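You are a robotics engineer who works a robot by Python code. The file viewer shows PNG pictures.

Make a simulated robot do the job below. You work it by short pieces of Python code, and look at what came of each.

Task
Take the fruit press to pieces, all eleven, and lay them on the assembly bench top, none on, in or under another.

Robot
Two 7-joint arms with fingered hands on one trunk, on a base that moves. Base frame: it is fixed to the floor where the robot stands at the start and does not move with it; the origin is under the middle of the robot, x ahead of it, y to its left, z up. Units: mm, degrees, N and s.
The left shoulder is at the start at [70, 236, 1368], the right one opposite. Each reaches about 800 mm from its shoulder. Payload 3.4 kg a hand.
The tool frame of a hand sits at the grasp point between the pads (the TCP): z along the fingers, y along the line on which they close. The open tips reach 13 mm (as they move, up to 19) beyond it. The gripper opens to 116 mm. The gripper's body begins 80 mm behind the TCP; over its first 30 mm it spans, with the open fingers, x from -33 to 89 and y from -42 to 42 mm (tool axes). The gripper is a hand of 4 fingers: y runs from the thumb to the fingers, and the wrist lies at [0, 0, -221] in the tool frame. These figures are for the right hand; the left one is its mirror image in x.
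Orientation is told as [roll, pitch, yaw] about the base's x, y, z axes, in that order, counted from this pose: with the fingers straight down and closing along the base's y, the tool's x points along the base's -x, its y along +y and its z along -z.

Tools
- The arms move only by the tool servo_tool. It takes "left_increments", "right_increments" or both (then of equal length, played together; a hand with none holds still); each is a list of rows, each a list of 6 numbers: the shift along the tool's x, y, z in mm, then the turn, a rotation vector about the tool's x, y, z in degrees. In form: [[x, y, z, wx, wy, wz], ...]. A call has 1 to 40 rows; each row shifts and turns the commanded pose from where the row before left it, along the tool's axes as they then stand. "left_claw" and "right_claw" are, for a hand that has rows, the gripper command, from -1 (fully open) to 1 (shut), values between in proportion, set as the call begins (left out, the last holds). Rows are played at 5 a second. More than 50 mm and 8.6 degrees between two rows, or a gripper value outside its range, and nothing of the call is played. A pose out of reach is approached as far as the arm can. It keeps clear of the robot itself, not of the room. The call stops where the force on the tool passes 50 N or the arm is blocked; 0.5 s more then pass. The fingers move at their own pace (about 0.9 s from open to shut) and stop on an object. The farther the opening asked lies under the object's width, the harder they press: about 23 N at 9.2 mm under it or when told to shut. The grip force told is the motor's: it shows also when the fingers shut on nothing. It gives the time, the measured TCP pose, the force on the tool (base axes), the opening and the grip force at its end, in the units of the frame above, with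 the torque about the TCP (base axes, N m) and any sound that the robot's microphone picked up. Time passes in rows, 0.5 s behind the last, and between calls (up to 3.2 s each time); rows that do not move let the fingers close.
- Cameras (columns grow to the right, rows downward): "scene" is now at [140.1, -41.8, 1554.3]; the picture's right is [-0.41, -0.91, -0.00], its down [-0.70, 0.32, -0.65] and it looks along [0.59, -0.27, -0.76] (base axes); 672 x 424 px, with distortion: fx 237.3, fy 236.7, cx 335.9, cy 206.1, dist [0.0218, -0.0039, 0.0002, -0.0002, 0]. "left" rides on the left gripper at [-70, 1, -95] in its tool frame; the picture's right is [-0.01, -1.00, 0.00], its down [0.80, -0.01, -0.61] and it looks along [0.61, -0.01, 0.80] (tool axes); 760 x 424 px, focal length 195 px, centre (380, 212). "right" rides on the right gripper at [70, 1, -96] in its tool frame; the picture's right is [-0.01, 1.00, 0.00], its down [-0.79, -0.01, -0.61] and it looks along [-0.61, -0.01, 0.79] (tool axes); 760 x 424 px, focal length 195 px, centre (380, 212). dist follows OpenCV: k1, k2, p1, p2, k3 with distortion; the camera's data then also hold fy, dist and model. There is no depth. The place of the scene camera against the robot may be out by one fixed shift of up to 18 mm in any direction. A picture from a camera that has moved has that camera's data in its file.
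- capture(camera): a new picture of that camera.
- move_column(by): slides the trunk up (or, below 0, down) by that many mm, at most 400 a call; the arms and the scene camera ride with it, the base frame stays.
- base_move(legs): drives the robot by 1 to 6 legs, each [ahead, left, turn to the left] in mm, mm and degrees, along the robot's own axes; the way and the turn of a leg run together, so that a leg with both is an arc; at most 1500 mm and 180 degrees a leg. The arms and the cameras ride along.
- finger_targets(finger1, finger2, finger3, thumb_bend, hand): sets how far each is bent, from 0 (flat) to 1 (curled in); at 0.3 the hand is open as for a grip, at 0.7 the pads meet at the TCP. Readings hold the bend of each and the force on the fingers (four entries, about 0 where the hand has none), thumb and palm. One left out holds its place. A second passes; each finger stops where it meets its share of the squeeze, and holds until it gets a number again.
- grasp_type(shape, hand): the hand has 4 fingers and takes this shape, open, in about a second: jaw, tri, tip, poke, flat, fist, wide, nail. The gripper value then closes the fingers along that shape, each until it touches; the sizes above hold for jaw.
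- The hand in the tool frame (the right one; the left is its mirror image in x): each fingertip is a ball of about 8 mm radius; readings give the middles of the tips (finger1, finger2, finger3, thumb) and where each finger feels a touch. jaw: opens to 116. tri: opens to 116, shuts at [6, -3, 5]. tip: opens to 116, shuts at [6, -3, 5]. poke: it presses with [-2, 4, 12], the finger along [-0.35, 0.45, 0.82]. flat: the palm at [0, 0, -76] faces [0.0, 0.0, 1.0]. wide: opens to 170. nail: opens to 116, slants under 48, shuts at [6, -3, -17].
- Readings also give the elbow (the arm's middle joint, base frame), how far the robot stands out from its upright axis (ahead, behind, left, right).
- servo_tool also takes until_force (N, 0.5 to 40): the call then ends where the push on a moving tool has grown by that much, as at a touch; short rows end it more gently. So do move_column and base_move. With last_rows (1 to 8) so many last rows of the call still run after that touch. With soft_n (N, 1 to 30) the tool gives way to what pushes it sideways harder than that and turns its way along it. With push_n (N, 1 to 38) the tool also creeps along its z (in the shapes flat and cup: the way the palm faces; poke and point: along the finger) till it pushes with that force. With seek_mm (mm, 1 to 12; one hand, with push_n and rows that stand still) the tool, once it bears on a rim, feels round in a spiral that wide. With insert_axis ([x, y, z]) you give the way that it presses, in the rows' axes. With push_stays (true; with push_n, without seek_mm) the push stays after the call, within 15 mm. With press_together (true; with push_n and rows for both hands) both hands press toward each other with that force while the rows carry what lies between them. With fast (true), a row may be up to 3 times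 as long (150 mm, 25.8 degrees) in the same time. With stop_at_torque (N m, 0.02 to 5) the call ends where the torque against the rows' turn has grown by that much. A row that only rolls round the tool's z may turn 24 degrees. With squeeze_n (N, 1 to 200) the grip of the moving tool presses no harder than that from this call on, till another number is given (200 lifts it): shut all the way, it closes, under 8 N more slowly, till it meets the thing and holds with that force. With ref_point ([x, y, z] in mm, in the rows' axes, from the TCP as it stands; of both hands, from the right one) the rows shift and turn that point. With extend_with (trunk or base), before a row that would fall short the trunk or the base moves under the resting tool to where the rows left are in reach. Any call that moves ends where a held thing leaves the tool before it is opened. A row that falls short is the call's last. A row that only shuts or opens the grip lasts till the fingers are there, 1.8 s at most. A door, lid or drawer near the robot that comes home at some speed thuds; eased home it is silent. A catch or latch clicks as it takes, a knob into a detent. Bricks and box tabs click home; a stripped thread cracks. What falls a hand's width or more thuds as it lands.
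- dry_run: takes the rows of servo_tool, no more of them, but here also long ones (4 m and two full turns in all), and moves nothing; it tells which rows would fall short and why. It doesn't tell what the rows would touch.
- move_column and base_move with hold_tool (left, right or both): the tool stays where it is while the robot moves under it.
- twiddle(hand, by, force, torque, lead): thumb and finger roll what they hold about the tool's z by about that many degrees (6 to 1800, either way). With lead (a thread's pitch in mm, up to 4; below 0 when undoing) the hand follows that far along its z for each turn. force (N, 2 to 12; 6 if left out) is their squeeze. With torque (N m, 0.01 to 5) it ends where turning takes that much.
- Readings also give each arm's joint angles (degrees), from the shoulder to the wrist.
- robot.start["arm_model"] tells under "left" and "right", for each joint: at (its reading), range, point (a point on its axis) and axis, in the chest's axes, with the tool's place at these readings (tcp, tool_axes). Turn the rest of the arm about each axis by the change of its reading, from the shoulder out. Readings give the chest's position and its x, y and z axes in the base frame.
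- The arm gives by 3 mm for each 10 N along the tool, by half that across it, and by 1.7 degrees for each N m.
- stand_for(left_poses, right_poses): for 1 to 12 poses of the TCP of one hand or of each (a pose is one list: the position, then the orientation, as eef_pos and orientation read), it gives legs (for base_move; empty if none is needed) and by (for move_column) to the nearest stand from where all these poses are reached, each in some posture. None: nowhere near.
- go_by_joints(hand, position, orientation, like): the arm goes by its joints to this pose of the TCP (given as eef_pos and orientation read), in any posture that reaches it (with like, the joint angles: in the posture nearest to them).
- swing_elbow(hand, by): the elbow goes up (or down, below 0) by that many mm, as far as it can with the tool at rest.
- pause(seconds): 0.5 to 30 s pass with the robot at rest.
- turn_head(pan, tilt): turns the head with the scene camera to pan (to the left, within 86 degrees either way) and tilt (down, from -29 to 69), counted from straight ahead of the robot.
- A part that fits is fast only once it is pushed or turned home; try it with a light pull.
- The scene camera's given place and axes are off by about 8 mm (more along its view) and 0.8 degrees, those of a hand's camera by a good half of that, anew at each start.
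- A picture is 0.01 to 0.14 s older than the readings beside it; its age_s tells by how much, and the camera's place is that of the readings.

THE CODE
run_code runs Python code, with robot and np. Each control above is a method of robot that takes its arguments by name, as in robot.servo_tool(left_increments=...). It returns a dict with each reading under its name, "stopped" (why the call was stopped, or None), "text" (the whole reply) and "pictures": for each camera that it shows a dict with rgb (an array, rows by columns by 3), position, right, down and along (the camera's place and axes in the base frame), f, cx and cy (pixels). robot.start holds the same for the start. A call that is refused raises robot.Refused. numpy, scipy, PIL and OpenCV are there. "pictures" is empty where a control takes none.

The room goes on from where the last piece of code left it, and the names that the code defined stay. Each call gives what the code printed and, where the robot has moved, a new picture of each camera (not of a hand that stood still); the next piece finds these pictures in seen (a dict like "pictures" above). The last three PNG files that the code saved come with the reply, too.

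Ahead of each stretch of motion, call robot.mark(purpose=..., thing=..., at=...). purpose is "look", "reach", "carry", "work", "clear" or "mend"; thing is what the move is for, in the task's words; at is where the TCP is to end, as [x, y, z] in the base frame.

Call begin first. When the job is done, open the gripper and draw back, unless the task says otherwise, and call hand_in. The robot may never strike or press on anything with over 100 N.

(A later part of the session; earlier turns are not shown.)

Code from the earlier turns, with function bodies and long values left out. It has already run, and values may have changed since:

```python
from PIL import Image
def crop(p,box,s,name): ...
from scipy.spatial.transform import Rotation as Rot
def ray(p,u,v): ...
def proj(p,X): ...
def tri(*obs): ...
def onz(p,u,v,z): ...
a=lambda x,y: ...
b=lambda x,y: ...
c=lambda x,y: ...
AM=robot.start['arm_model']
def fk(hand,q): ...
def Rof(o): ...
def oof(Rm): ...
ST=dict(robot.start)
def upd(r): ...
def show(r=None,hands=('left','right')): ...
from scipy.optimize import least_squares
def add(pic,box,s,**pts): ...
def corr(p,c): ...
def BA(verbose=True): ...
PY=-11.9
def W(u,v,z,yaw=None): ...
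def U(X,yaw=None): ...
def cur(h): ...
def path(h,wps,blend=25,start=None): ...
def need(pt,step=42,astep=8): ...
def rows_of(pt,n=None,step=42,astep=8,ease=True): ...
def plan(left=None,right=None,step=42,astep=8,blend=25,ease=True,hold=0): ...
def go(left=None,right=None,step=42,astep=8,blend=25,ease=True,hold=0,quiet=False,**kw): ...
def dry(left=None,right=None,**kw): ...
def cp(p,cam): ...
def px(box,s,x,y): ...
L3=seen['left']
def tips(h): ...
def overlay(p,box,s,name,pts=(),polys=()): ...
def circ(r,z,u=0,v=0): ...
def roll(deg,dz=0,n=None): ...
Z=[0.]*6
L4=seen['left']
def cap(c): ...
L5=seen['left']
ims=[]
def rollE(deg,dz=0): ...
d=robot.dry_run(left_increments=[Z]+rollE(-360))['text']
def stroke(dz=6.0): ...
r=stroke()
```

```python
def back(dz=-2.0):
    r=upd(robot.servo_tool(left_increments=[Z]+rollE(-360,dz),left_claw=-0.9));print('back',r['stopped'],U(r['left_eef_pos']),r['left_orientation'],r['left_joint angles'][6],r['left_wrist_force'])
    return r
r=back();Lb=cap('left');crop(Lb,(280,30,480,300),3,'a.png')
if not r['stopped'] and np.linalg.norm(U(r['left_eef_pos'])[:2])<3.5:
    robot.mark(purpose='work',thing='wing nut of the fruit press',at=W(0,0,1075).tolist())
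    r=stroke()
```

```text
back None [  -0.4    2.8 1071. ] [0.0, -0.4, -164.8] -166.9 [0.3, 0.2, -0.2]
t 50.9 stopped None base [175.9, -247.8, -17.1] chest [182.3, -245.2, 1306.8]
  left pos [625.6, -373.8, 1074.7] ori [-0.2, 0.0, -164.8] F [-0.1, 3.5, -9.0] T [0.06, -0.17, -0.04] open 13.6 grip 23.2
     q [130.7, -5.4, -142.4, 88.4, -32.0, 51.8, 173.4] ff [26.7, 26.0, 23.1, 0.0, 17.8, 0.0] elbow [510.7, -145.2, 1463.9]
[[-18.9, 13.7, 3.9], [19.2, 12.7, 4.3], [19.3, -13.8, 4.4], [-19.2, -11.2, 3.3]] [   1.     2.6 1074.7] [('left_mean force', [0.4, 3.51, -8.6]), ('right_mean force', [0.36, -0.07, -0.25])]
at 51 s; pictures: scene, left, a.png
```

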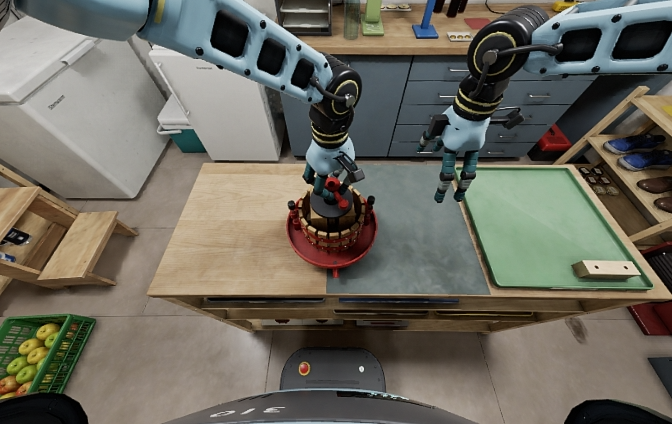

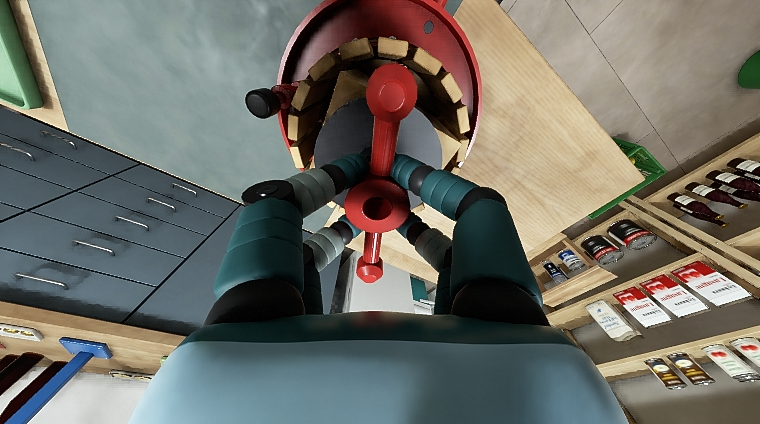

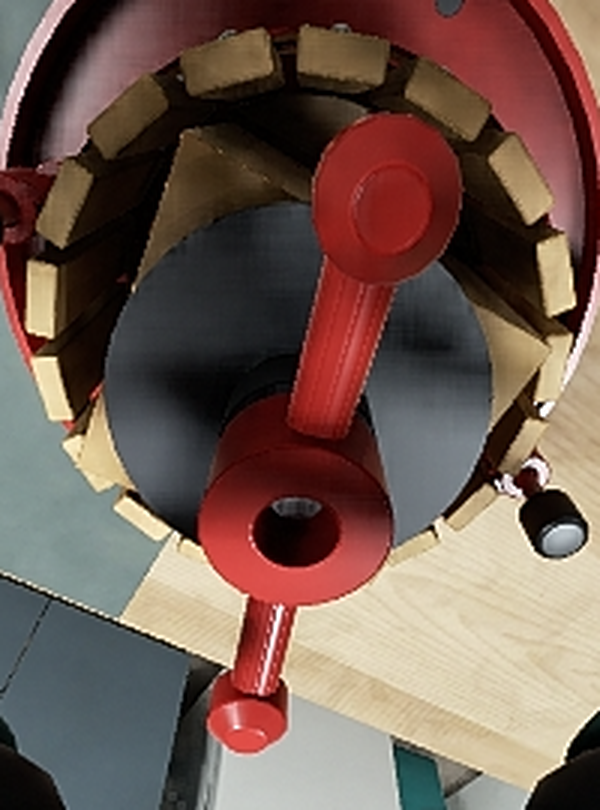

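```python
for i in range(2):
    r=back(-2.3)
    if r['stopped'] or np.linalg.norm(U(r['left_eef_pos'])[:2])>4.5: break
    robot.mark(purpose='work',thing='wing nut of the fruit press',at=W(0,0,r['left_eef_pos'][2]+5).tolist())
    r=stroke()
    if r is None or r['stopped'] or r['left_mean force'][2]>-5 or r['left_mean force'][2]<-13: break
R7=cap('right');crop(R7,(340,235,415,330),10,'b.png')
```

```text
back None [  -0.5    0.8 1076.5] [0.0, -0.2, -165.1] -166.9 [0.6, 0.0, 0.7]
t 66.0 stopped None base [176.0, -247.8, -17.1] chest [184.1, -246.6, 1306.6]
  left pos [625.2, -374.0, 1078.8] ori [0.1, -0.3, -164.6] F [4.4, -0.4, -9.4] T [-0.02, -0.09, -0.1] open 11.2 grip 23.0
     q [130.9, -4.2, -141.5, 88.7, -32.8, 52.4, 173.8] ff [28.0, 29.1, 22.0, 0.1, 26.3, 0.0] elbow [512.8, -140.2, 1468.4]
[[-19.6, 14.3, 3.8], [19.3, 12.0, 2.8], [19.2, -10.2, 3.8], [-19.8, -8.5, 3.4]] [   0.7    2.3 1078.8] [('left_mean force', [5.52, 0.54, -8.69]), ('right_mean force', [0.01, -0.25, -0.16])]
back None [  -0.1    2.6 1081.8] [0.0, -0.4, -165.2] -167.1 [-0.6, 0.0, 0.9]
t 82.2 stopped None base [176.0, -247.8, -17.1] chest [182.5, -244.4, 1306.5]
  left pos [623.1, -375.9, 1084.8] ori [-0.1, -0.6, -164.9] F [0.1, -0.1, -2.2] T [0.0, 0.01, 0.0] open 15.6 grip 22.7
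     q [131.6, -4.4, -141.5, 88.1, -31.5, 53.3, 172.7] ff [35.9, 33.8, 20.3, 0.0, 18.3, 0.0] elbow [511.0, -137.6, 1470.5]
[[-18.6, 9.4, 2.6], [18.8, 16.5, 5.3], [18.8, -14.4, 4.3], [-18.8, -12.7, 3.2]] [  -1.    -0.  1084.8] [('left_mean force', [-0.45, -0.1, -3.12]), ('right_mean force', [0.09, -0.22, -0.09])]
at 82 s; pictures: scene, left, b.png
```

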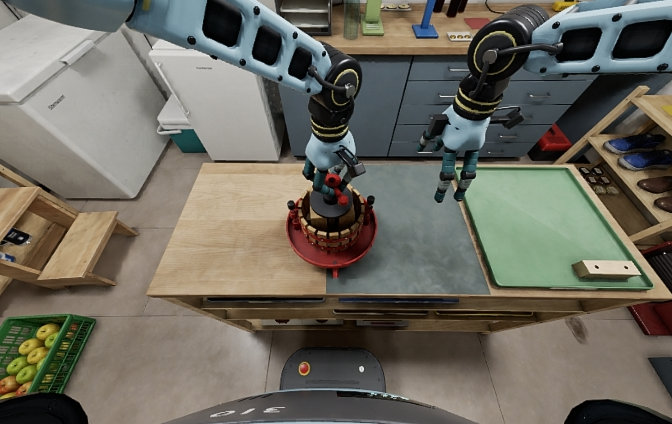

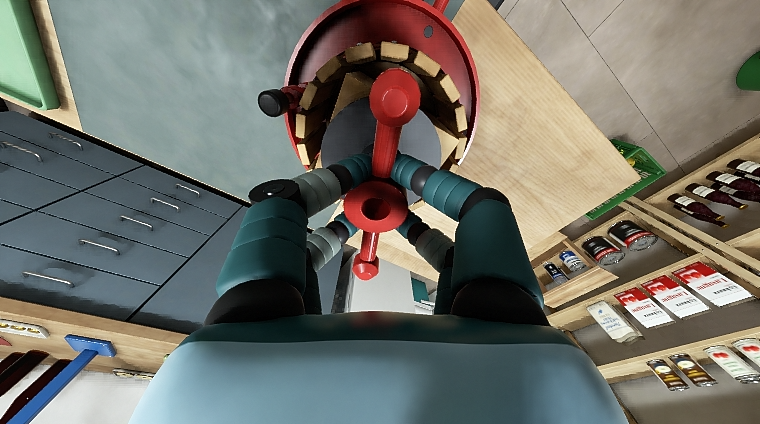

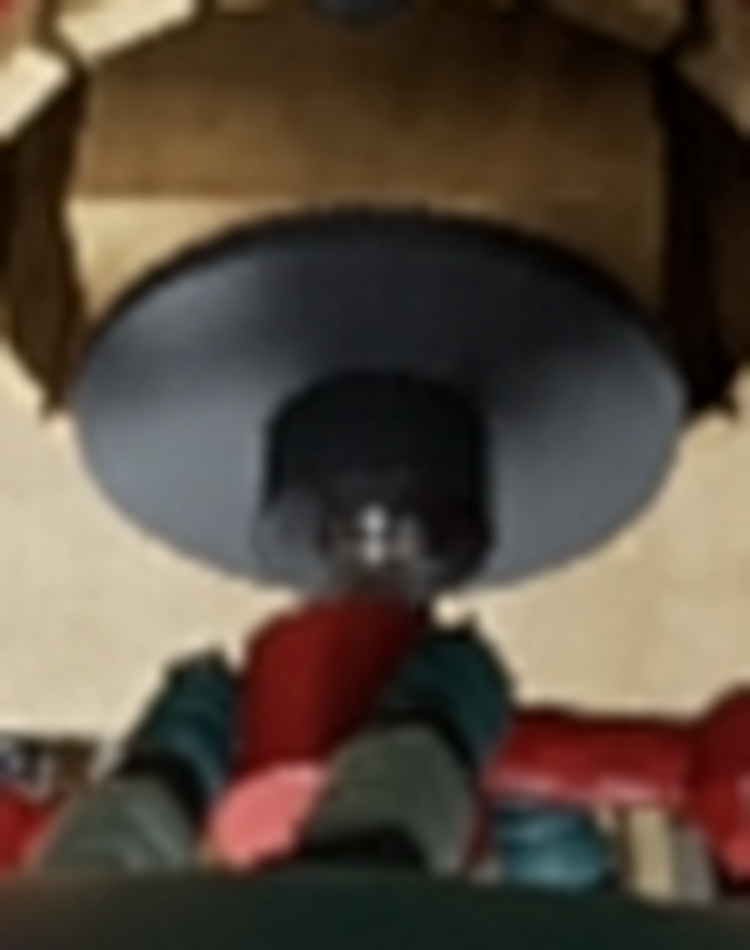

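```python
BY=-17.3
def B(u,v,z): return W(u,v,z,BY)
def UB(X): return U(X,BY)
p,_=cur('left')
robot.mark(purpose='carry',thing='wing nut of the fruit press',at=B(100,370,880).tolist())
r=go(left=[(p+[0,0,22],None)],step=6,until_force=7,ease=False)
```

```text
t 84.3 stopped None base [176.0, -247.8, -17.1] chest [182.2, -244.5, 1306.5]
  left pos [624.9, -377.2, 1108.4] ori [0.0, -0.6, -165.1] F [0.0, -0.2, -3.0] T [-0.03, 0.0, 0.0] open 15.6 grip 22.9
     q [133.8, -3.4, -140.3, 87.8, -30.6, 56.2, 172.0] ff [36.2, 34.3, 20.4, 0.0, 18.1, 0.1] elbow [503.9, -132.2, 1478.8]
at 84 s; pictures: scene, left
```

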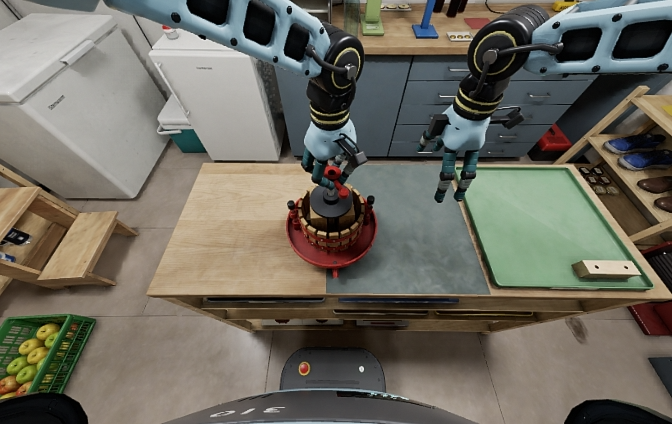

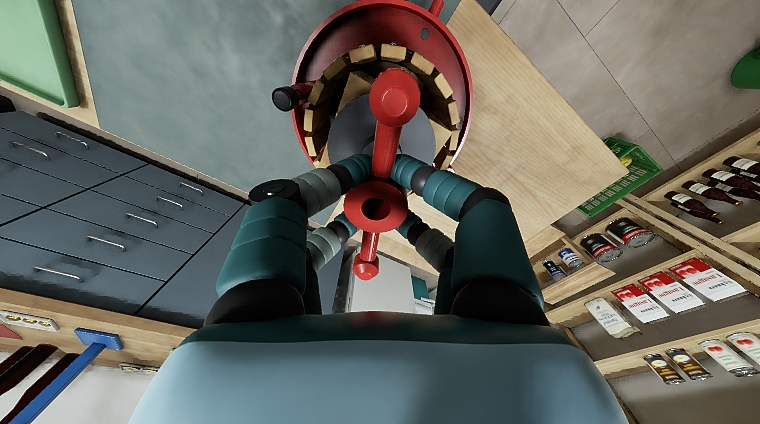

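```python
Lw=[(B(40,190,1115),[0,0,140]),(B(95,370,1000),[0,0,90]),(B(95,370,900),[0,0,83])]
Rw=[(W(0,-60,1125),None),(W(0,0,1105),[0,0,PY+90])]
d=dry(left=Lw,right=Rw)
if 'every row is in reach' in d['text']:
    r=go(left=Lw,right=Rw,right_claw=-0.1,blend=50)
```

```text
right hand would fall short: row 8, 9, 10, 11, 12, 13, 14, 15, 16, 17 (row 8: joint 1, 2 at its end (1 is at the shoulder); short by 4.0 mm and 0.0 degrees; the last pose is in reach with the trunk moved by -300.0 mm; with extend_with the robot looks for a place from which the rows are in reach)
left fingertips at the last pose, as now bent (base frame): [[816.0, -28.0, 897.0], [806.0, -65.0, 896.0], [836.0, -69.0, 896.0], [838.0, -31.0, 898.0]]
right fingertips at the last pose, as now bent (base frame): [[553.0, -382.0, 1099.0], [561.0, -345.0, 1099.0], [690.0, -371.0, 1099.0], [682.0, -408.0, 1099.0]]
at 84 s; pictures: scene
```

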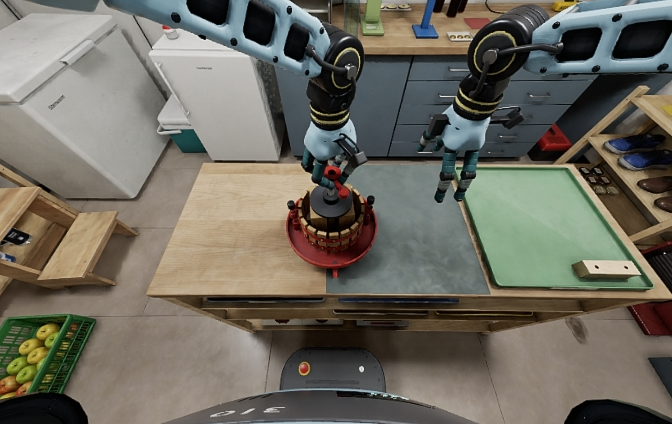

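```python
def chest(): return np.array(ST['chest position'],float),np.array(ST['chest axes'],float).T
def fkw(h,q):
    c,A=chest();p,Rm,pts=fk(h,q);return c+A@p,A@Rm,[c+A@x for x in pts]
for h in('left','right'):
    p,Rm,pts=fkw(h,ST[h+'_joint angles']);print(h,p,oof(Rm),ST[h+'_eef_pos'],pts[3])
def ik(h,p,Rm,q0,w=0.02):
    rg=np.array(AM[h]['range'])
    def f(q):
        a,b,_=fkw(h,q);return np.r_[a-p,np.degrees(Rot.from_matrix(b@Rm.T).as_rotvec())*3,w*(q-q0)]
    s=least_squares(f,np.clip(q0,rg[:,0]+1,rg[:,1]-1),bounds=(rg[:,0],rg[:,1]))
    return s.x,np.linalg.norm(s.fun[:6])
qc=np.array(ST['right_joint angles'])
rng=np.random.default_rng(0);rg=np.array(AM['right']['range'])
sols=[]
for i in range(40):
    q,e=ik('right',W(0,0,1105),Rof([0,0,PY+90]),rng.uniform(rg[:,0],rg[:,1]),0.002)
    if e<1: sols.append(q)
for q in sorted(sols,key=lambda q:q[2]): print(q,UB(fkw('right',q)[2][3]))
```

```text
left [ 623.5 -373.  1109. ] [   0.2   -0.5 -165.1] [624.9, -377.2, 1108.4] [ 508.9 -132.1 1478.5]
right [ 571.4 -581.3 1121.3] [-0.2 -0.2 77.8] [572.2, -584.9, 1120.8] [ 303.5 -693.7 1439.1]
[ 137.5  -11.1 -147.    86.3  -18.1   53.3   37.7] [-195.8 -170.9 1485.7]
[ 137.5  -11.1 -147.    86.3  -18.1   53.3   37.7] [-195.8 -170.9 1485.7]
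[ 134.8   -7.2 -142.8   86.3  -26.    55.    42.6] [-185.5 -187.3 1479.5]
[ 107.8   12.3 -107.8   86.3  -71.4   77.9   64.1] [-129.9 -270.3 1381.3]
[ 89.3  14.4 -85.6  86.3 -91.   94.2  66.6] [-120.6 -279.2 1304.9]
[  66.4    6.9  -57.7   86.4   61.9 -115.  -118.9] [-135.2 -247.4 1210.4]
[  66.4    6.9  -57.7   86.3 -118.1  115.    61.1] [-135.2 -247.4 1210.4]
at 84 s; pictures: none, as the robot has not moved
```

```python
for tgt in (W(0,-215,1150),W(0,-100,1180),W(0,0,1160)):
  for like in ([89,14,-86,86,-91,94,66],[107,20,-108,95,-71,78,60]):
    q,e=ik('right',tgt,Rof([0,0,PY+90]),np.array(like,float));print(UB(tgt),q,e)
    for t in np.linspace(0,1,9):
        p,Rm,pts=fkw('right',qc+(q-qc)*t);print('   ',UB(p),oof(Rm),'wrist',UB(pts[5]),'elbow',UB(pts[3]))
```

```text
[  20.2 -214.  1150. ] [ 92.1  49.  -81.3  99.  -87.1  99.9  45.2] 0.006630648463249757
    [  10.7 -211.6 1121.3] [-0.2 -0.2 77.8] wrist [   9.9 -212.6 1342.7] elbow [-211.6 -398.6 1439.1]
    [  16.5 -338.5 1167. ] [-5.7  2.5 61.8] wrist [  -3.2 -325.2 1387.1] elbow [-276.9 -443.8 1450. ]
    [ -11.1 -425.  1180.3] [-6.9 -1.  48.8] wrist [ -37.1 -418.  1400. ] elbow [-334.4 -479.3 1428.2]
    [ -38.4 -459.9 1160. ] [-3.7 -7.2 41. ] wrist [ -65.1 -475.9 1379.2] elbow [-368.7 -502.9 1382.6]
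    [ -45.  -444.6 1126.5] [  1.6 -13.2  39.2] wrist [ -67.6 -490.5 1341.9] elbow [-371.4 -513.  1328.7]
    [ -31.3 -392.3 1103.1] [  5.9 -17.4  43.7] wrist [ -43.2 -461.1 1313.1] elbow [-342.8 -509.2 1284.2]
    [ -10.1 -322.9 1101.2] [  6.7 -17.9  53.8] wrist [  -7.5 -395.4 1310.4] elbow [-292.8 -492.4 1264. ]
    [   7.4 -258.  1118.9] [  4.1 -12.5  66.7] wrist [  18.  -307.3 1334.5] elbow [-236.8 -464.1 1275.7]
    [  20.2 -214.  1150. ] [ 0.   0.  78.1] wrist [  20.3 -214.2 1371.4] elbow [-191.5 -426.8 1318. ]
[  20.2 -214.  1150. ] [ 114.9   47.4 -110.1   99.   -73.9   86.2   42.9] 0.004704303432816214
    [  10.7 -211.6 1121.3] [-0.2 -0.2 77.8] wrist [   9.9 -212.6 1342.7] elbow [-211.6 -398.6 1439.1]
    [  15.8 -347.1 1168.8] [-6.2  1.1 59.7] wrist [  -6.5 -337.8 1388.9] elbow [-284.4 -445.4 1453.5]
    [ -14.2 -432.2 1177.6] [-6.9 -5.2 45.7] wrist [ -46.9 -437.9 1396.5] elbow [-346.8 -481.9 1428.5]
    [ -37.4 -453.8 1149.9] [ -2.3 -14.   38. ] wrist [ -75.1 -492.9 1364.5] elbow [-379.4 -505.1 1377.4]
    [ -34.8 -417.5 1115.2] [  4.3 -21.9  37.2] wrist [ -69.  -494.3 1319.9] elbow [-373.2 -513.6 1322.1]
    [ -16.2 -345.6 1098.8] [  8.5 -26.6  43.9] wrist [ -35.  -447.3 1294.6] elbow [-333.7 -507.5 1285.5]
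    [  -0.1 -269.4 1104.2] [  7.8 -25.6  56.4] wrist [   2.2 -368.8 1302. ] elbow [-277.6 -488.4 1283.3]
    [   8.7 -218.9 1121.6] [  4.1 -16.6  69.8] wrist [  21.3 -283.  1333.1] elbow [-227.2 -459.  1318.9]
    [  20.2 -214.  1150. ] [ 0.   0.  78.1] wrist [  20.3 -214.2 1371.4] elbow [-202.1 -422.3 1383.7]
[   9.4  -99.6 1180. ] [ 95.1  30.7 -79.8  93.9 -84.7 102.4  59. ] 0.0029378739905498836
    [  10.7 -211.6 1121.3] [-0.2 -0.2 77.8] wrist [   9.9 -212.6 1342.7] elbow [-211.6 -398.6 1439.1]
    [  16.9 -343.5 1168.8] [-5.7  0.1 58.3] wrist [  -4.2 -337.9 1389.1] elbow [-282.  -450.8 1443.7]
    [ -11.  -425.8 1175.6] [-5.2 -6.2 43.1] wrist [ -40.3 -436.5 1394.8] elbow [-340.2 -489.  1410.1]
    [ -32.2 -445.1 1147.3] [  0.9 -14.1  34. ] wrist [ -63.3 -489.5 1362. ] elbow [-367.2 -509.8 1351.5]
    [ -28.  -405.5 1113.8] [  9.1 -20.8  31.8] wrist [ -52.2 -487.1 1318.2] elbow [-354.7 -511.6 1289.5]
    [  -7.5 -325.6 1101.5] [ 14.6 -24.7  37.5] wrist [ -13.4 -431.1 1296.1] elbow [-307.6 -494.3 1246.8]
    [   9.2 -232.2 1116.2] [ 14.  -24.1  50.4] wrist [  25.5 -333.9 1312.1] elbow [-242.4 -459.9 1239.4]
    [  12.3 -151.1 1145.9] [  8.1 -16.3  66.1] wrist [  36.3 -215.9 1356.3] elbow [-181.2 -411.8 1271.2]
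    [   9.4  -99.6 1180. ] [ 0.   0.  78.1] wrist [   9.5  -99.6 1401.4] elbow [-144.2 -354.1 1333.7]
[   9.4  -99.6 1180. ] [ 115.6   29.9 -105.3   93.9  -68.2   86.8   55.2] 0.0016066529874727525
    [  10.7 -211.6 1121.3] [-0.2 -0.2 77.8] wrist [   9.9 -212.6 1342.7] elbow [-211.6 -398.6 1439.1]
    [  17.1 -347.5 1170.6] [-6.  -1.9 56.8] wrist [  -7.2 -348.2 1390.7] elbow [-288.3 -452.  1446.8]
    [  -9.8 -424.5 1174.6] [ -4.8 -11.1  41. ] wrist [ -47.9 -451.2 1391. ] elbow [-349.6 -490.7 1410.5]
    [ -23.3 -428.2 1144.4] [  3.  -21.8  31.9] wrist [ -68.1 -498.1 1349.6] elbow [-372.7 -510.8 1348.3]
    [ -10.4 -367.4 1117.4] [ 12.7 -30.2  30.5] wrist [ -47.3 -480.5 1304.1] elbow [-350.2 -510.8 1288.5]
    [   9.1 -269.9 1117.5] [ 17.8 -34.5  38.4] wrist [  -2.3 -406.6 1291.2] elbow [-293.2 -491.5 1258.1]
    [  13.4 -172.9 1137.4] [ 15.1 -32.1  54.1] wrist [  31.7 -299.2 1318.3] elbow [-225.8 -455.5 1271.8]
    [   5.7 -109.8 1157.9] [  8.  -20.4  70. ] wrist [  32.9 -187.7 1363.3] elbow [-175.6 -407.2 1327.3]
    [   9.4  -99.6 1180. ] [-0.   0.  78.1] wrist [   9.5  -99.7 1401.4] elbow [-162.7 -351.2 1407.8]
[   0.    0. 1160.] [ 94.3  13.5 -82.   84.5 -86.8  99.3  66.3] 0.0012856100700417994
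    [  10.7 -211.6 1121.3] [-0.2 -0.2 77.8] wrist [   9.9 -212.6 1342.7] elbow [-211.6 -398.6 1439.1]
    [  20.3 -353.3 1166.5] [-5.9 -1.9 55.3] wrist [  -3.5 -353.6 1386.7] elbow [-285.8 -457.3 1436.4]
    [  -7.6 -437.4 1162. ] [ -3.7 -10.   37.8] wrist [ -41.5 -460.9 1379.5] elbow [-344.  -496.8 1391.1]
    [ -23.7 -445.3 1119.4] [  5.5 -18.6  26.8] wrist [ -59.5 -509.6 1328.3] elbow [-364.3 -512.9 1320.5]
    [ -10.4 -382.4 1078.9] [ 16.8 -24.7  23.7] wrist [ -35.3 -488.9 1271.5] elbow [-339.2 -503.8 1251.7]
    [  14.9 -274.  1071. ] [ 23.6 -28.   30.4] wrist [  16.5 -404.2 1250.1] elbow [-278.4 -470.8 1210.8]
    [  25.7 -155.3 1095.1] [ 21.7 -27.   45.9] wrist [  56.9 -275.6 1278.3] elbow [-204.9 -417.6 1213.4]
    [  14.8  -58.  1129.7] [ 12.4 -18.1  64.7] wrist [  52.6 -131.4 1335.1] elbow [-145.5 -350.2 1258.6]
    [  -0.   -0. 1160.] [-0.  -0.  78.1] wrist [   0.1   -0.1 1381.4] elbow [-121.1 -275.1 1330.5]
[   0.    0. 1160.] [ 112.2   12.6 -103.9   84.5  -67.5   83.8   62.8] 0.003792048058103131
    [  10.7 -211.6 1121.3] [-0.2 -0.2 77.8] wrist [   9.9 -212.6 1342.7] elbow [-211.6 -398.6 1439.1]
    [  20.5 -354.  1168.3] [-5.9 -4.3 53.9] wrist [  -6.4 -362.2 1387.9] elbow [-291.1 -458.3 1438.9]
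    [  -4.1 -429.7 1162.4] [ -2.5 -15.6  35.8] wrist [ -47.5 -471.4 1375.5] elbow [-350.8 -498.1 1391. ]
    [ -10.5 -420.3 1122.3] [  9.  -26.7  24.4] wrist [ -60.6 -511.6 1317.7] elbow [-365.5 -513.1 1318. ]
    [  10.9 -336.2 1094.4] [ 22.3 -34.2  21.4] wrist [ -26.2 -473.9 1263.8] elbow [-329.6 -502.1 1253.5]
    [  30.7 -212.2 1102.7] [ 28.8 -37.7  30. ] wrist [  28.8 -371.9 1256. ] elbow [-259.5 -466.7 1227. ]
    [  23.3  -93.  1130.2] [ 24.1 -35.1  48.9] wrist [  59.1 -235.8 1295.5] elbow [-185.7 -412.  1251.3]
    [   0.6  -16.5 1148.4] [ 12.8 -22.3  68.3] wrist [  43.3 -102.  1348.2] elbow [-138.8 -344.6 1318. ]
    [  -0.   -0. 1160.] [-0.  -0.  78.1] wrist [   0.1   -0.1 1381.4] elbow [-137.2 -271.4 1403. ]
at 84 s; pictures: none, as the robot has not moved
```

```python
d=dry(left=Lw)
if 'every row is in reach' in d['text']:
    r=go(left=Lw,blend=50)
    if not r['stopped']:
        p,_=cur('left')
        r=go(left=[(p-[0,0,32],None)],step=3,ease=False,until_force=4)
```

```text
every row is in reach
left fingertips at the last pose, as now bent (base frame): [[816.0, -28.0, 897.0], [806.0, -65.0, 896.0], [836.0, -69.0, 896.0], [838.0, -31.0, 898.0]]
t 89.2 stopped None base [176.0, -247.8, -17.1] chest [181.7, -243.5, 1306.0]
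  left pos [823.3, -45.0, 901.7] ori [-0.3, 0.0, 83.2] F [-0.1, 1.1, -2.2] T [0.04, -0.01, 0.0] open 15.6 grip 23.1
     q [84.9, 42.0, -121.1, 56.5, -72.8, 58.9, 21.1] ff [42.2, 37.5, 21.8, 0.0, 17.3, 0.0] elbow [570.6, 57.9, 1275.0]
t 91.9 stopped stopped in row 11 (left hand): the force on the tool changed by as much as was asked; the commanded pose now lies on the row's line, as far along as the tool got base [176.0, -247.8, -17.1] chest [181.8, -243.5, 1306.0]
  left pos [823.6, -49.2, 875.2] ori [-0.2, 0.1, 83.1] F [-1.0, -1.2, -1.9] T [0.02, 0.01, -0.01] open 15.7 grip 22.9
     q [80.3, 38.6, -119.9, 50.5, -71.5, 57.4, 18.8] ff [43.5, 41.1, 23.7, 0.0, 17.9, 0.0] elbow [572.1, 42.7, 1254.9]
at 92 s; pictures: scene, left
```

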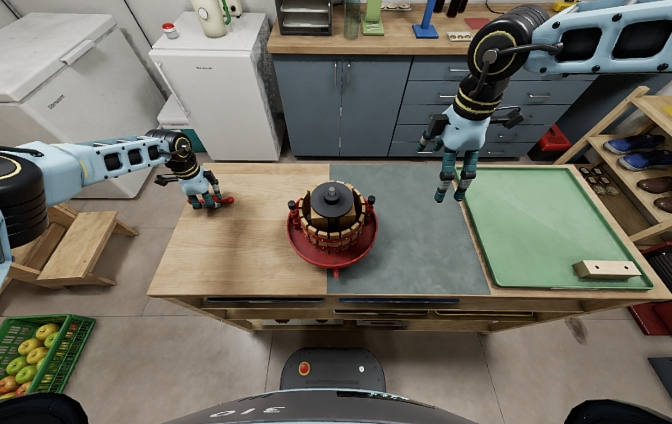

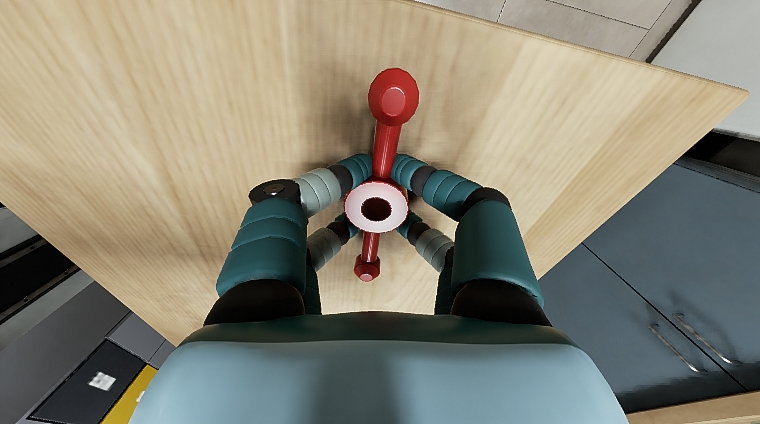

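```python
BZ=857.
def snd(r):
    s={k:v for k,v in r.items() if k not in robot.start and 'mean' not in k}
    if s: print('EXTRA',s)
def go(left=None,right=None,step=42,astep=8,blend=25,ease=True,hold=0,lead=0,quiet=False,check=True,**kw):
    a=plan(left,right,step,astep,blend,ease,hold)
    a={k:[[0.]*6]*lead+v for k,v in a.items()}
    if check:
        t=robot.dry_run(**a)['text']
        if 'every row is in reach' not in t: raise RuntimeError(t[:600])
    r=upd(robot.servo_tool(**a,**kw))
    if not quiet or r['stopped']: show(r,[h for h,w in(('left',left),('right',right)) if w])
    snd(r);return r
p,_=cur('left')
robot.mark(purpose='clear',thing='wing nut of the fruit press',at=W(0,215,1100).tolist())
r=go(left=[(p+[0,0,130],None),(W(0,215,1100),[0,0,PY+90])],lead=1,left_claw=0.3,blend=50)
robot.mark(purpose='reach',thing='pressure plate of the fruit press',at=W(0,0,1160).tolist())
r=upd(robot.go_by_joints(hand='right',position=W(0,0,1160).tolist(),orientation=[0,0,PY+90],like=[112,12.6,-104,84.5,-67.5,84,63]));show(r);snd(r)
```

```text
t 95.7 stopped None base [176.0, -247.8, -17.1] chest [182.0, -242.8, 1304.7]
  left pos [667.0, -164.8, 1100.8] ori [0.1, -0.4, 78.5] F [-0.1, -0.9, -0.8] T [0.0, 0.01, -0.02] open 59.2 grip 0.1
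     q [117.6, 53.1, -118.8, 111.9, -77.4, 78.7, 59.0] ff [0.0, 0.1, 0.1, 0.1, 0.1, 0.1] elbow [535.8, 107.1, 1376.7]
EXTRA {"left joints allow a turn about the tool's z of": [230.0, -120.0]}
t 100.9 stopped None base [176.0, -247.8, -17.1] chest [182.6, -243.1, 1307.8]
  left pos [665.7, -165.2, 1100.9] ori [0.0, -0.2, 78.0] F [-0.1, -0.9, -0.1] T [0.0, 0.0, 0.01] open 59.2 grip 0.2
     q [117.4, 53.2, -118.9, 112.0, -77.6, 78.5, 58.5] ff [0.0, 0.0, 0.0, 0.0, 0.1, 0.1] elbow [539.0, 106.7, 1378.5]
  right pos [625.0, -376.4, 1159.0] ori [0.0, 0.0, 78.1] F [-0.8, -0.2, -0.7] T [-0.01, 0.0, 0.0] open 115.8 grip 0.0
     q [111.2, 12.8, -102.5, 84.8, -68.8, 84.7, 63.6] ff [0.0, 0.0, 0.0, 0.0, 0.0, 0.1] elbow [410.2, -597.3, 1400.0]
at 101 s; pictures: scene, right, left
```

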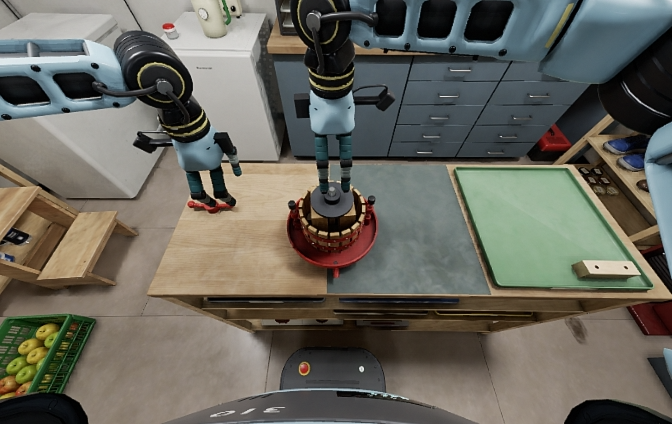

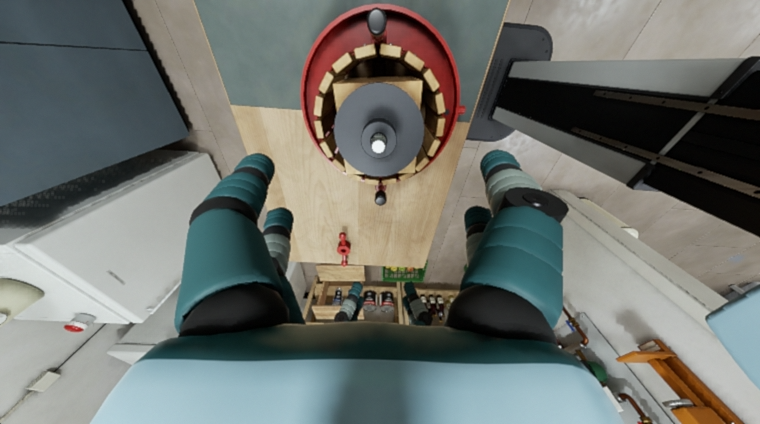

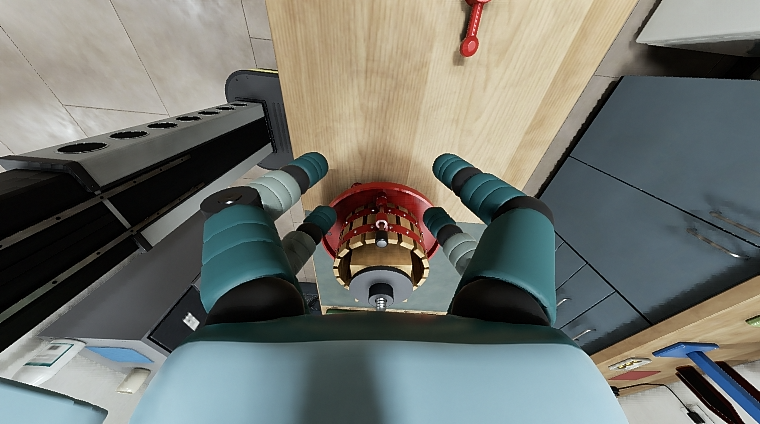

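```python
P8=dict(seen);r8=cp(P8['right'],'right');l8=cp(P8['left'],'left')
M=[circ(19,1046),circ(19,1026),circ(6.3,1065),circ(50,1026),circ(79,1000),circ(9,1018,0,94.4),circ(9,1018,0,-94.4)]
overlay(r8,(300,0,470,215),5,'a.png',[],M)
overlay(l8,(315,175,445,320),8,'b.png',[],M)
crop(P8['left'],(340,180,420,315),9,'c.png')
```

```text
at 101 s; pictures: a.png, b.png, c.png
```

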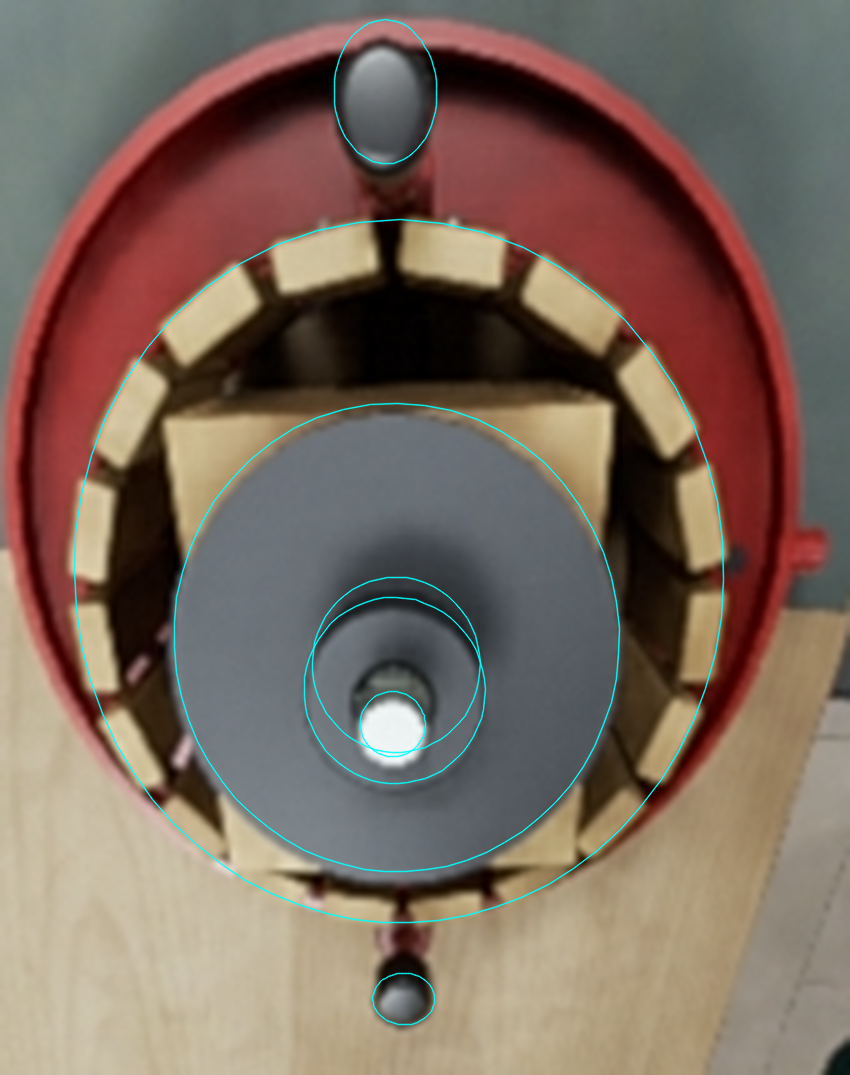

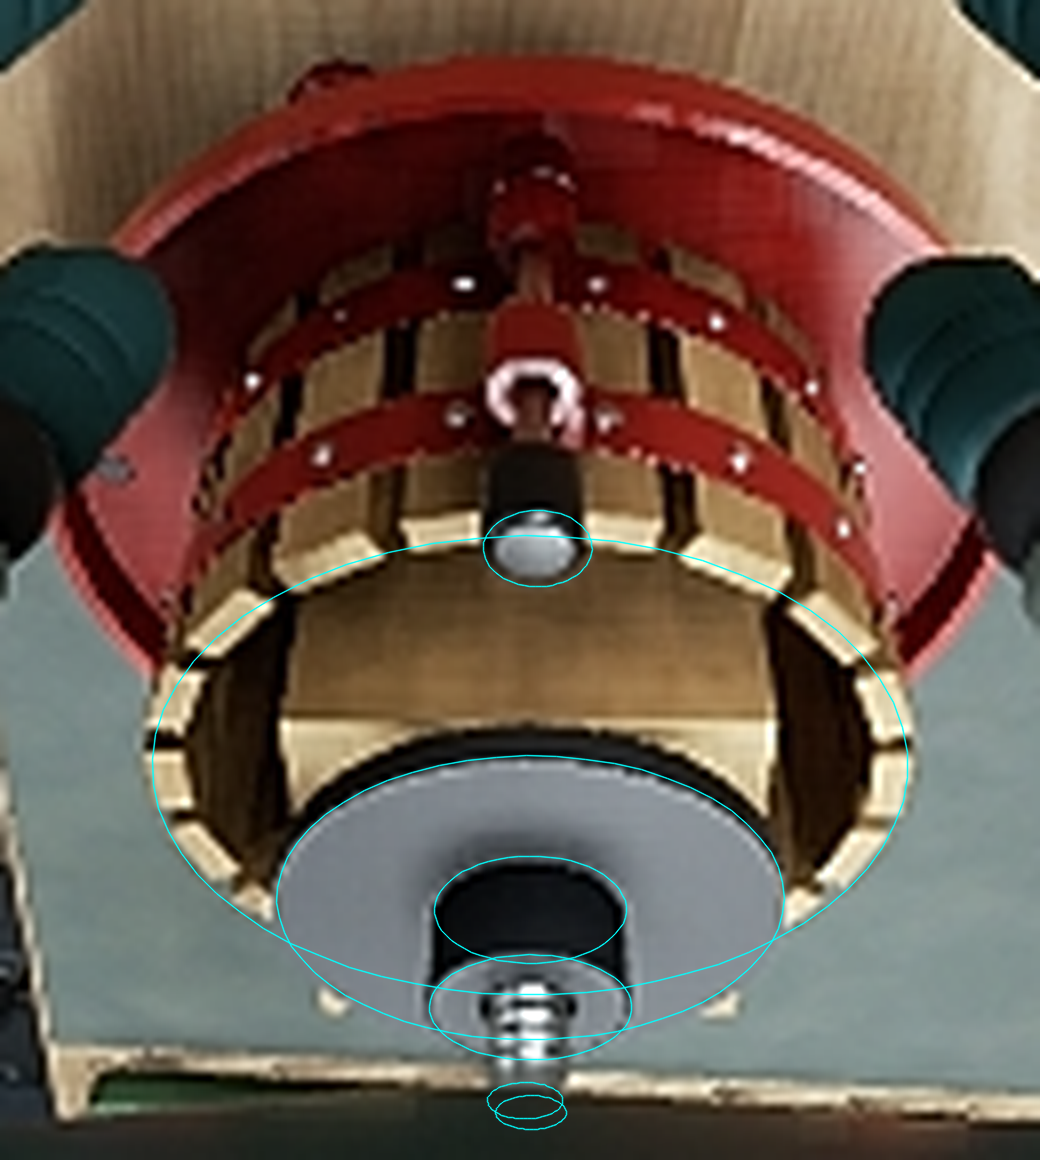

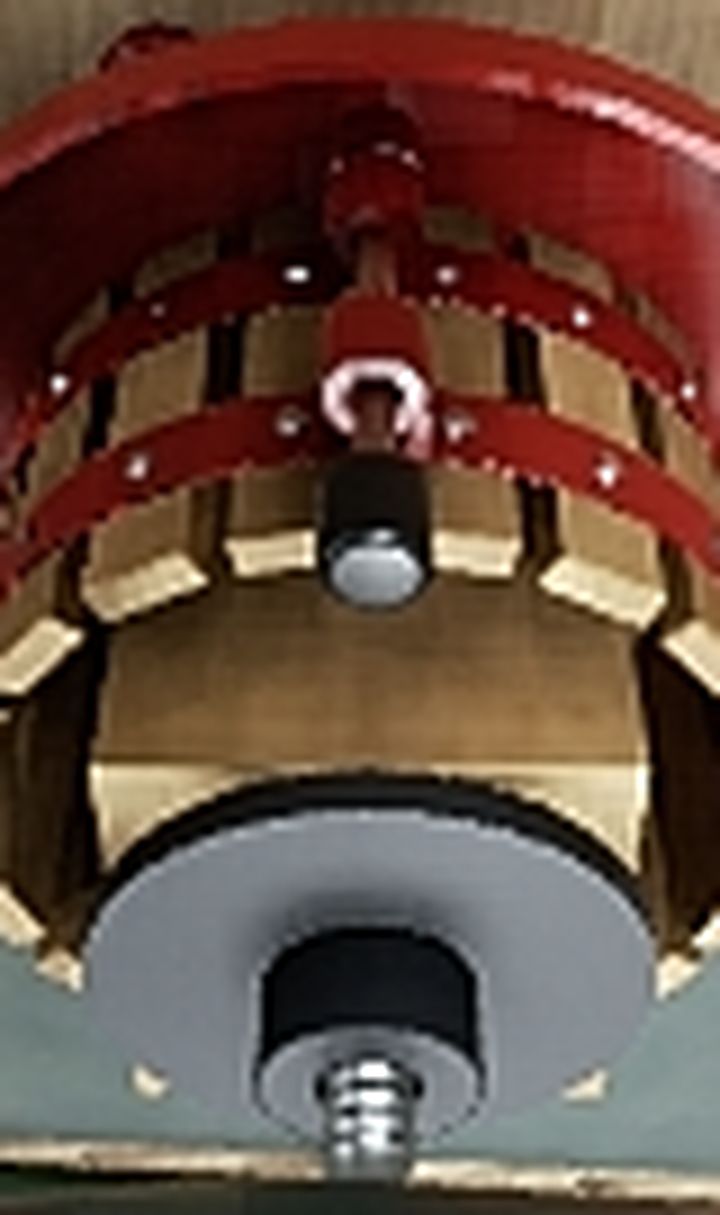

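```python
robot.mark(purpose='reach',thing='pressure plate of the fruit press',at=W(0,1,1043).tolist())
r=go(right=[(W(0,1,1043),[0,0,PY+90])],step=25,right_claw=0.1)
print(U(r['right_eef_pos']),r['right_fingertips'])
p,Rm=cur('right');e=W(0,1,1043)-p
if not r['stopped'] and np.linalg.norm(e)<4:
    r=upd(robot.servo_tool(right_increments=[list(Rm.T@e)+[0,0,0],Z,Z],right_claw=1));show(r,['right']);print(U(r['right_eef_pos']),r['right_fingertips'])
```

```text
t 102.8 stopped None base [176.0, -247.8, -17.1] chest [182.5, -243.1, 1307.8]
  right pos [622.1, -375.1, 1045.8] ori [0.0, 0.0, 78.1] F [0.0, -0.5, 0.3] T [-0.02, 0.01, 0.01] open 51.5 grip 0.1
     q [101.0, 11.6, -109.8, 86.8, -77.9, 73.3, 66.3] ff [0.0, 0.0, 0.0, 0.1, 0.1, 0.1] elbow [425.3, -596.1, 1348.6]
EXTRA {"right joints allow a turn about the tool's z of": [110.0, -230.0]}
[  -2.1    0.6 1045.8] [[19.3, 33.3, 3.6], [-18.8, 32.5, 4.0], [-19.0, -34.3, 4.2], [19.2, -34.9, 3.9]]
t 104.1 stopped None base [176.0, -247.8, -17.1] chest [180.4, -243.2, 1306.1]
  right pos [624.5, -373.8, 1044.9] ori [0.0, 0.0, 78.1] F [0.1, -0.3, 7.2] T [-0.04, -0.03, 0.0] open 27.8 grip 0.0
     q [100.7, 11.2, -109.8, 85.8, -77.9, 73.3, 65.9] ff [2.6, 0.7, 1.4, 0.0, 3.3, 0.1] elbow [424.5, -593.1, 1349.1]
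[  -0.1    2.3 1044.9] [[19.2, 24.2, 4.5], [-19.1, 21.5, 4.3], [-18.3, -22.7, 5.3], [18.8, -20.2, 4.8]]
at 104 s; pictures: scene, right
```

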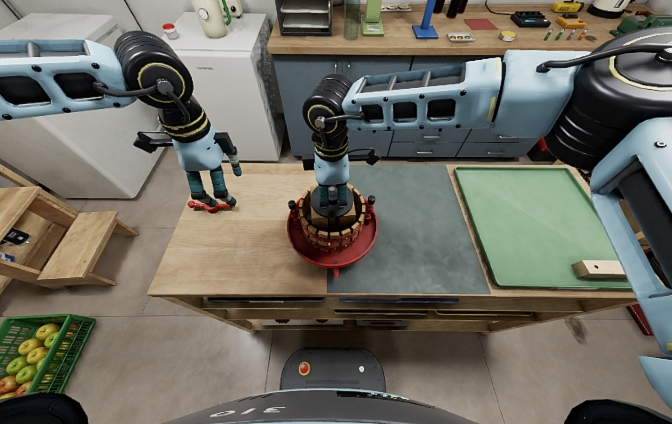

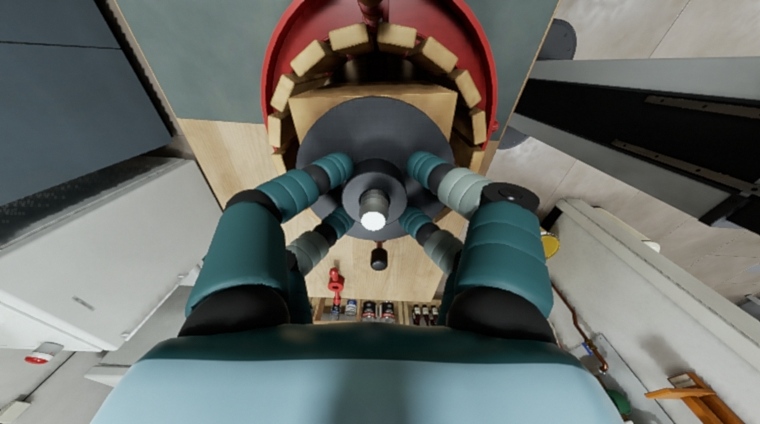

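```python
r=upd(robot.servo_tool(right_increments=[[0,0,-3,0,0,0],Z,Z,Z],right_claw=1));show(r,['right']);print(U(r['right_eef_pos']),r['right_fingertips'])
crop(cap('left'),(330,230,430,320),9,'c.png')
```

```text
t 105.2 stopped None base [176.0, -247.8, -17.1] chest [182.1, -243.0, 1307.1]
  right pos [623.6, -375.5, 1042.6] ori [0.1, 0.1, 78.1] F [-0.5, 1.1, -0.8] T [0.02, 0.06, -0.02] open 20.0 grip 16.0
     q [100.8, 11.4, -109.9, 86.4, -77.9, 73.3, 66.2] ff [20.6, 15.3, 18.1, 0.1, 14.8, 0.0] elbow [424.5, -593.1, 1349.1]
[  -0.6    0.5 1042.6] [[19.3, 13.7, 2.4], [-18.7, 9.2, 2.0], [-18.8, -14.4, 3.1], [20.4, -16.2, 2.9]]
at 105 s; pictures: scene, right, c.png
```

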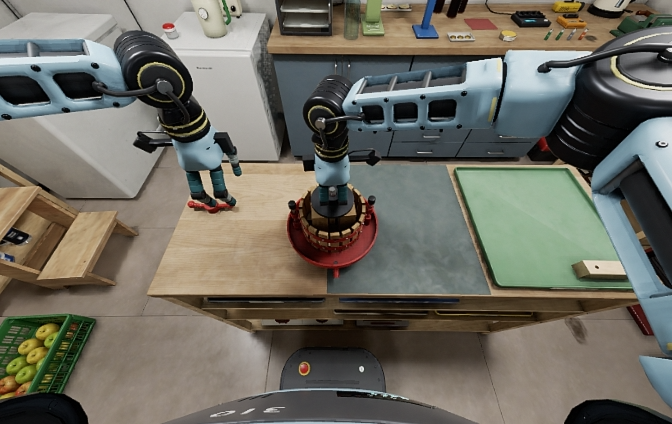

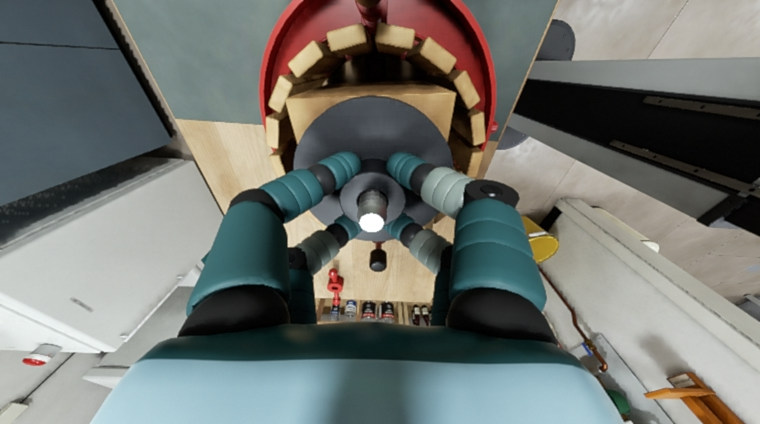

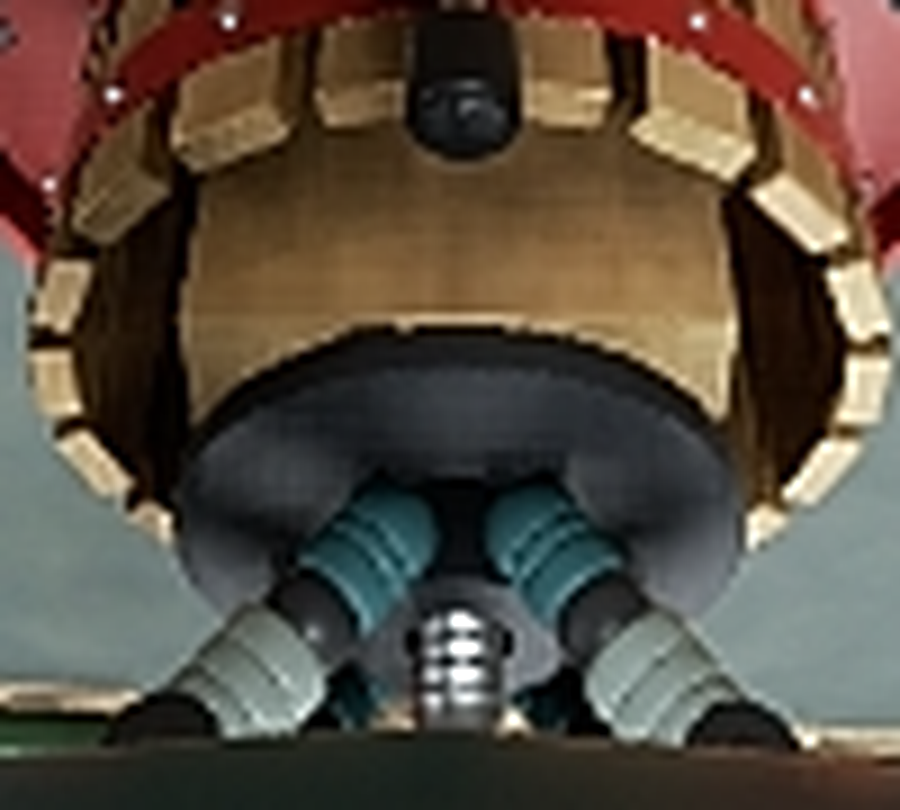

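```python
robot.mark(purpose='carry',thing='pressure plate of the fruit press',at=B(85,-325,882).tolist())
p,_=cur('right')
r=go(right=[(p+[0,0,62],None)],step=8,ease=False,until_force=14,hold=2);print(r.get('right_mean force'),r['right_fingertips'])
```

```text
t 108.2 stopped None base [176.0, -247.8, -17.1] chest [182.9, -243.5, 1306.6]
  right pos [625.6, -373.5, 1105.7] ori [0.1, 0.0, 78.1] F [0.6, 0.2, -5.5] T [0.0, 0.03, 0.03] open 18.1 grip 23.3
     q [106.0, 12.5, -105.3, 86.3, -73.5, 79.6, 65.1] ff [27.4, 26.5, 24.8, 0.0, 24.4, 0.1] elbow [417.0, -600.2, 1374.6]
EXTRA {'right_touch': [[14.7, 11.1, 3.2], [-14.1, 7.7, 2.0], [-14.6, -11.1, 3.2], [16.0, -11.8, 1.8]], "right joints allow a turn about the tool's z of": [110.0, -230.0]}
[-0.1, 0.16, -5.67] [[19.6, 13.1, 2.4], [-19.4, 8.5, 1.1], [-19.0, -13.2, 3.0], [20.1, -15.1, 1.7]]
at 108 s; pictures: scene, right
```

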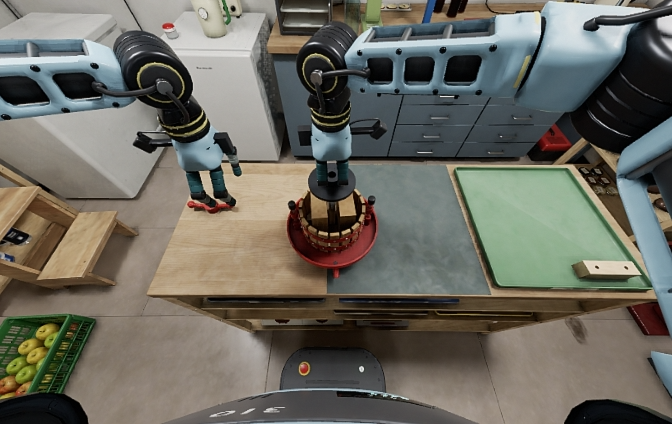

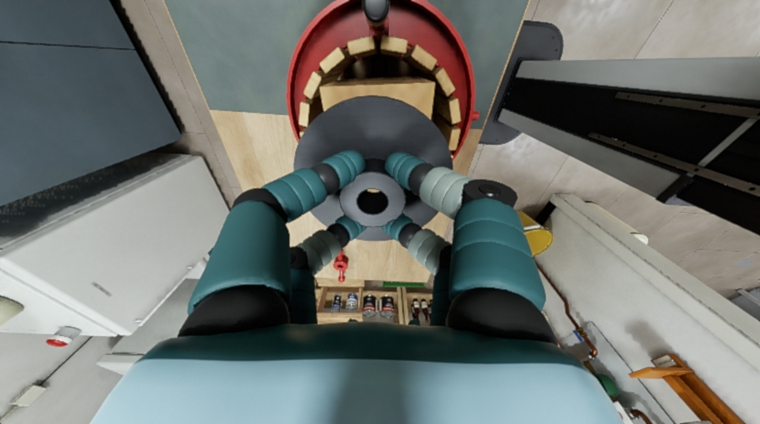

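```python
r=go(right=[(B(45,-170,1105),None),(B(90,-325,1010),None),(B(90,-325,897),[0,0,PY+90])],blend=50)
if not r['stopped']:
    p,_=cur('right')
    r=go(right=[(p-[0,0,27],None)],step=3,ease=False,until_force=6,check=False)
crop(cap('left'),(315,175,445,320),8,'c.png');S9=cap('scene');crop(S9,(275,170,390,285),8,'b.png')
```

```text
t 110.5 stopped stopped in row 10 (right hand): the held thing left the tool; the commanded pose is now the measured one base [176.0, -247.9, -17.1] chest [180.8, -244.5, 1304.9]
  right pos [613.7, -632.3, 1060.2] ori [0.1, -0.4, 78.2] F [-0.9, 0.6, 0.3] T [-0.05, -0.02, 0.02] open 1.8 grip 0.1
     q [103.2, 45.1, -112.5, 87.1, -79.6, 77.4, 33.8] ff [0.0, 0.0, 0.1, 0.0, 0.1, 0.0] elbow [323.6, -716.7, 1343.9]
EXTRA {"right joints allow a turn about the tool's z of": [140.0, -200.0], 'heard': 'thud', 'stopped in row 10 (right hand)': 'the held thing left the tool; the commanded pose is now the measured one'}
at 111 s; pictures: scene, right, c.png, b.png
```

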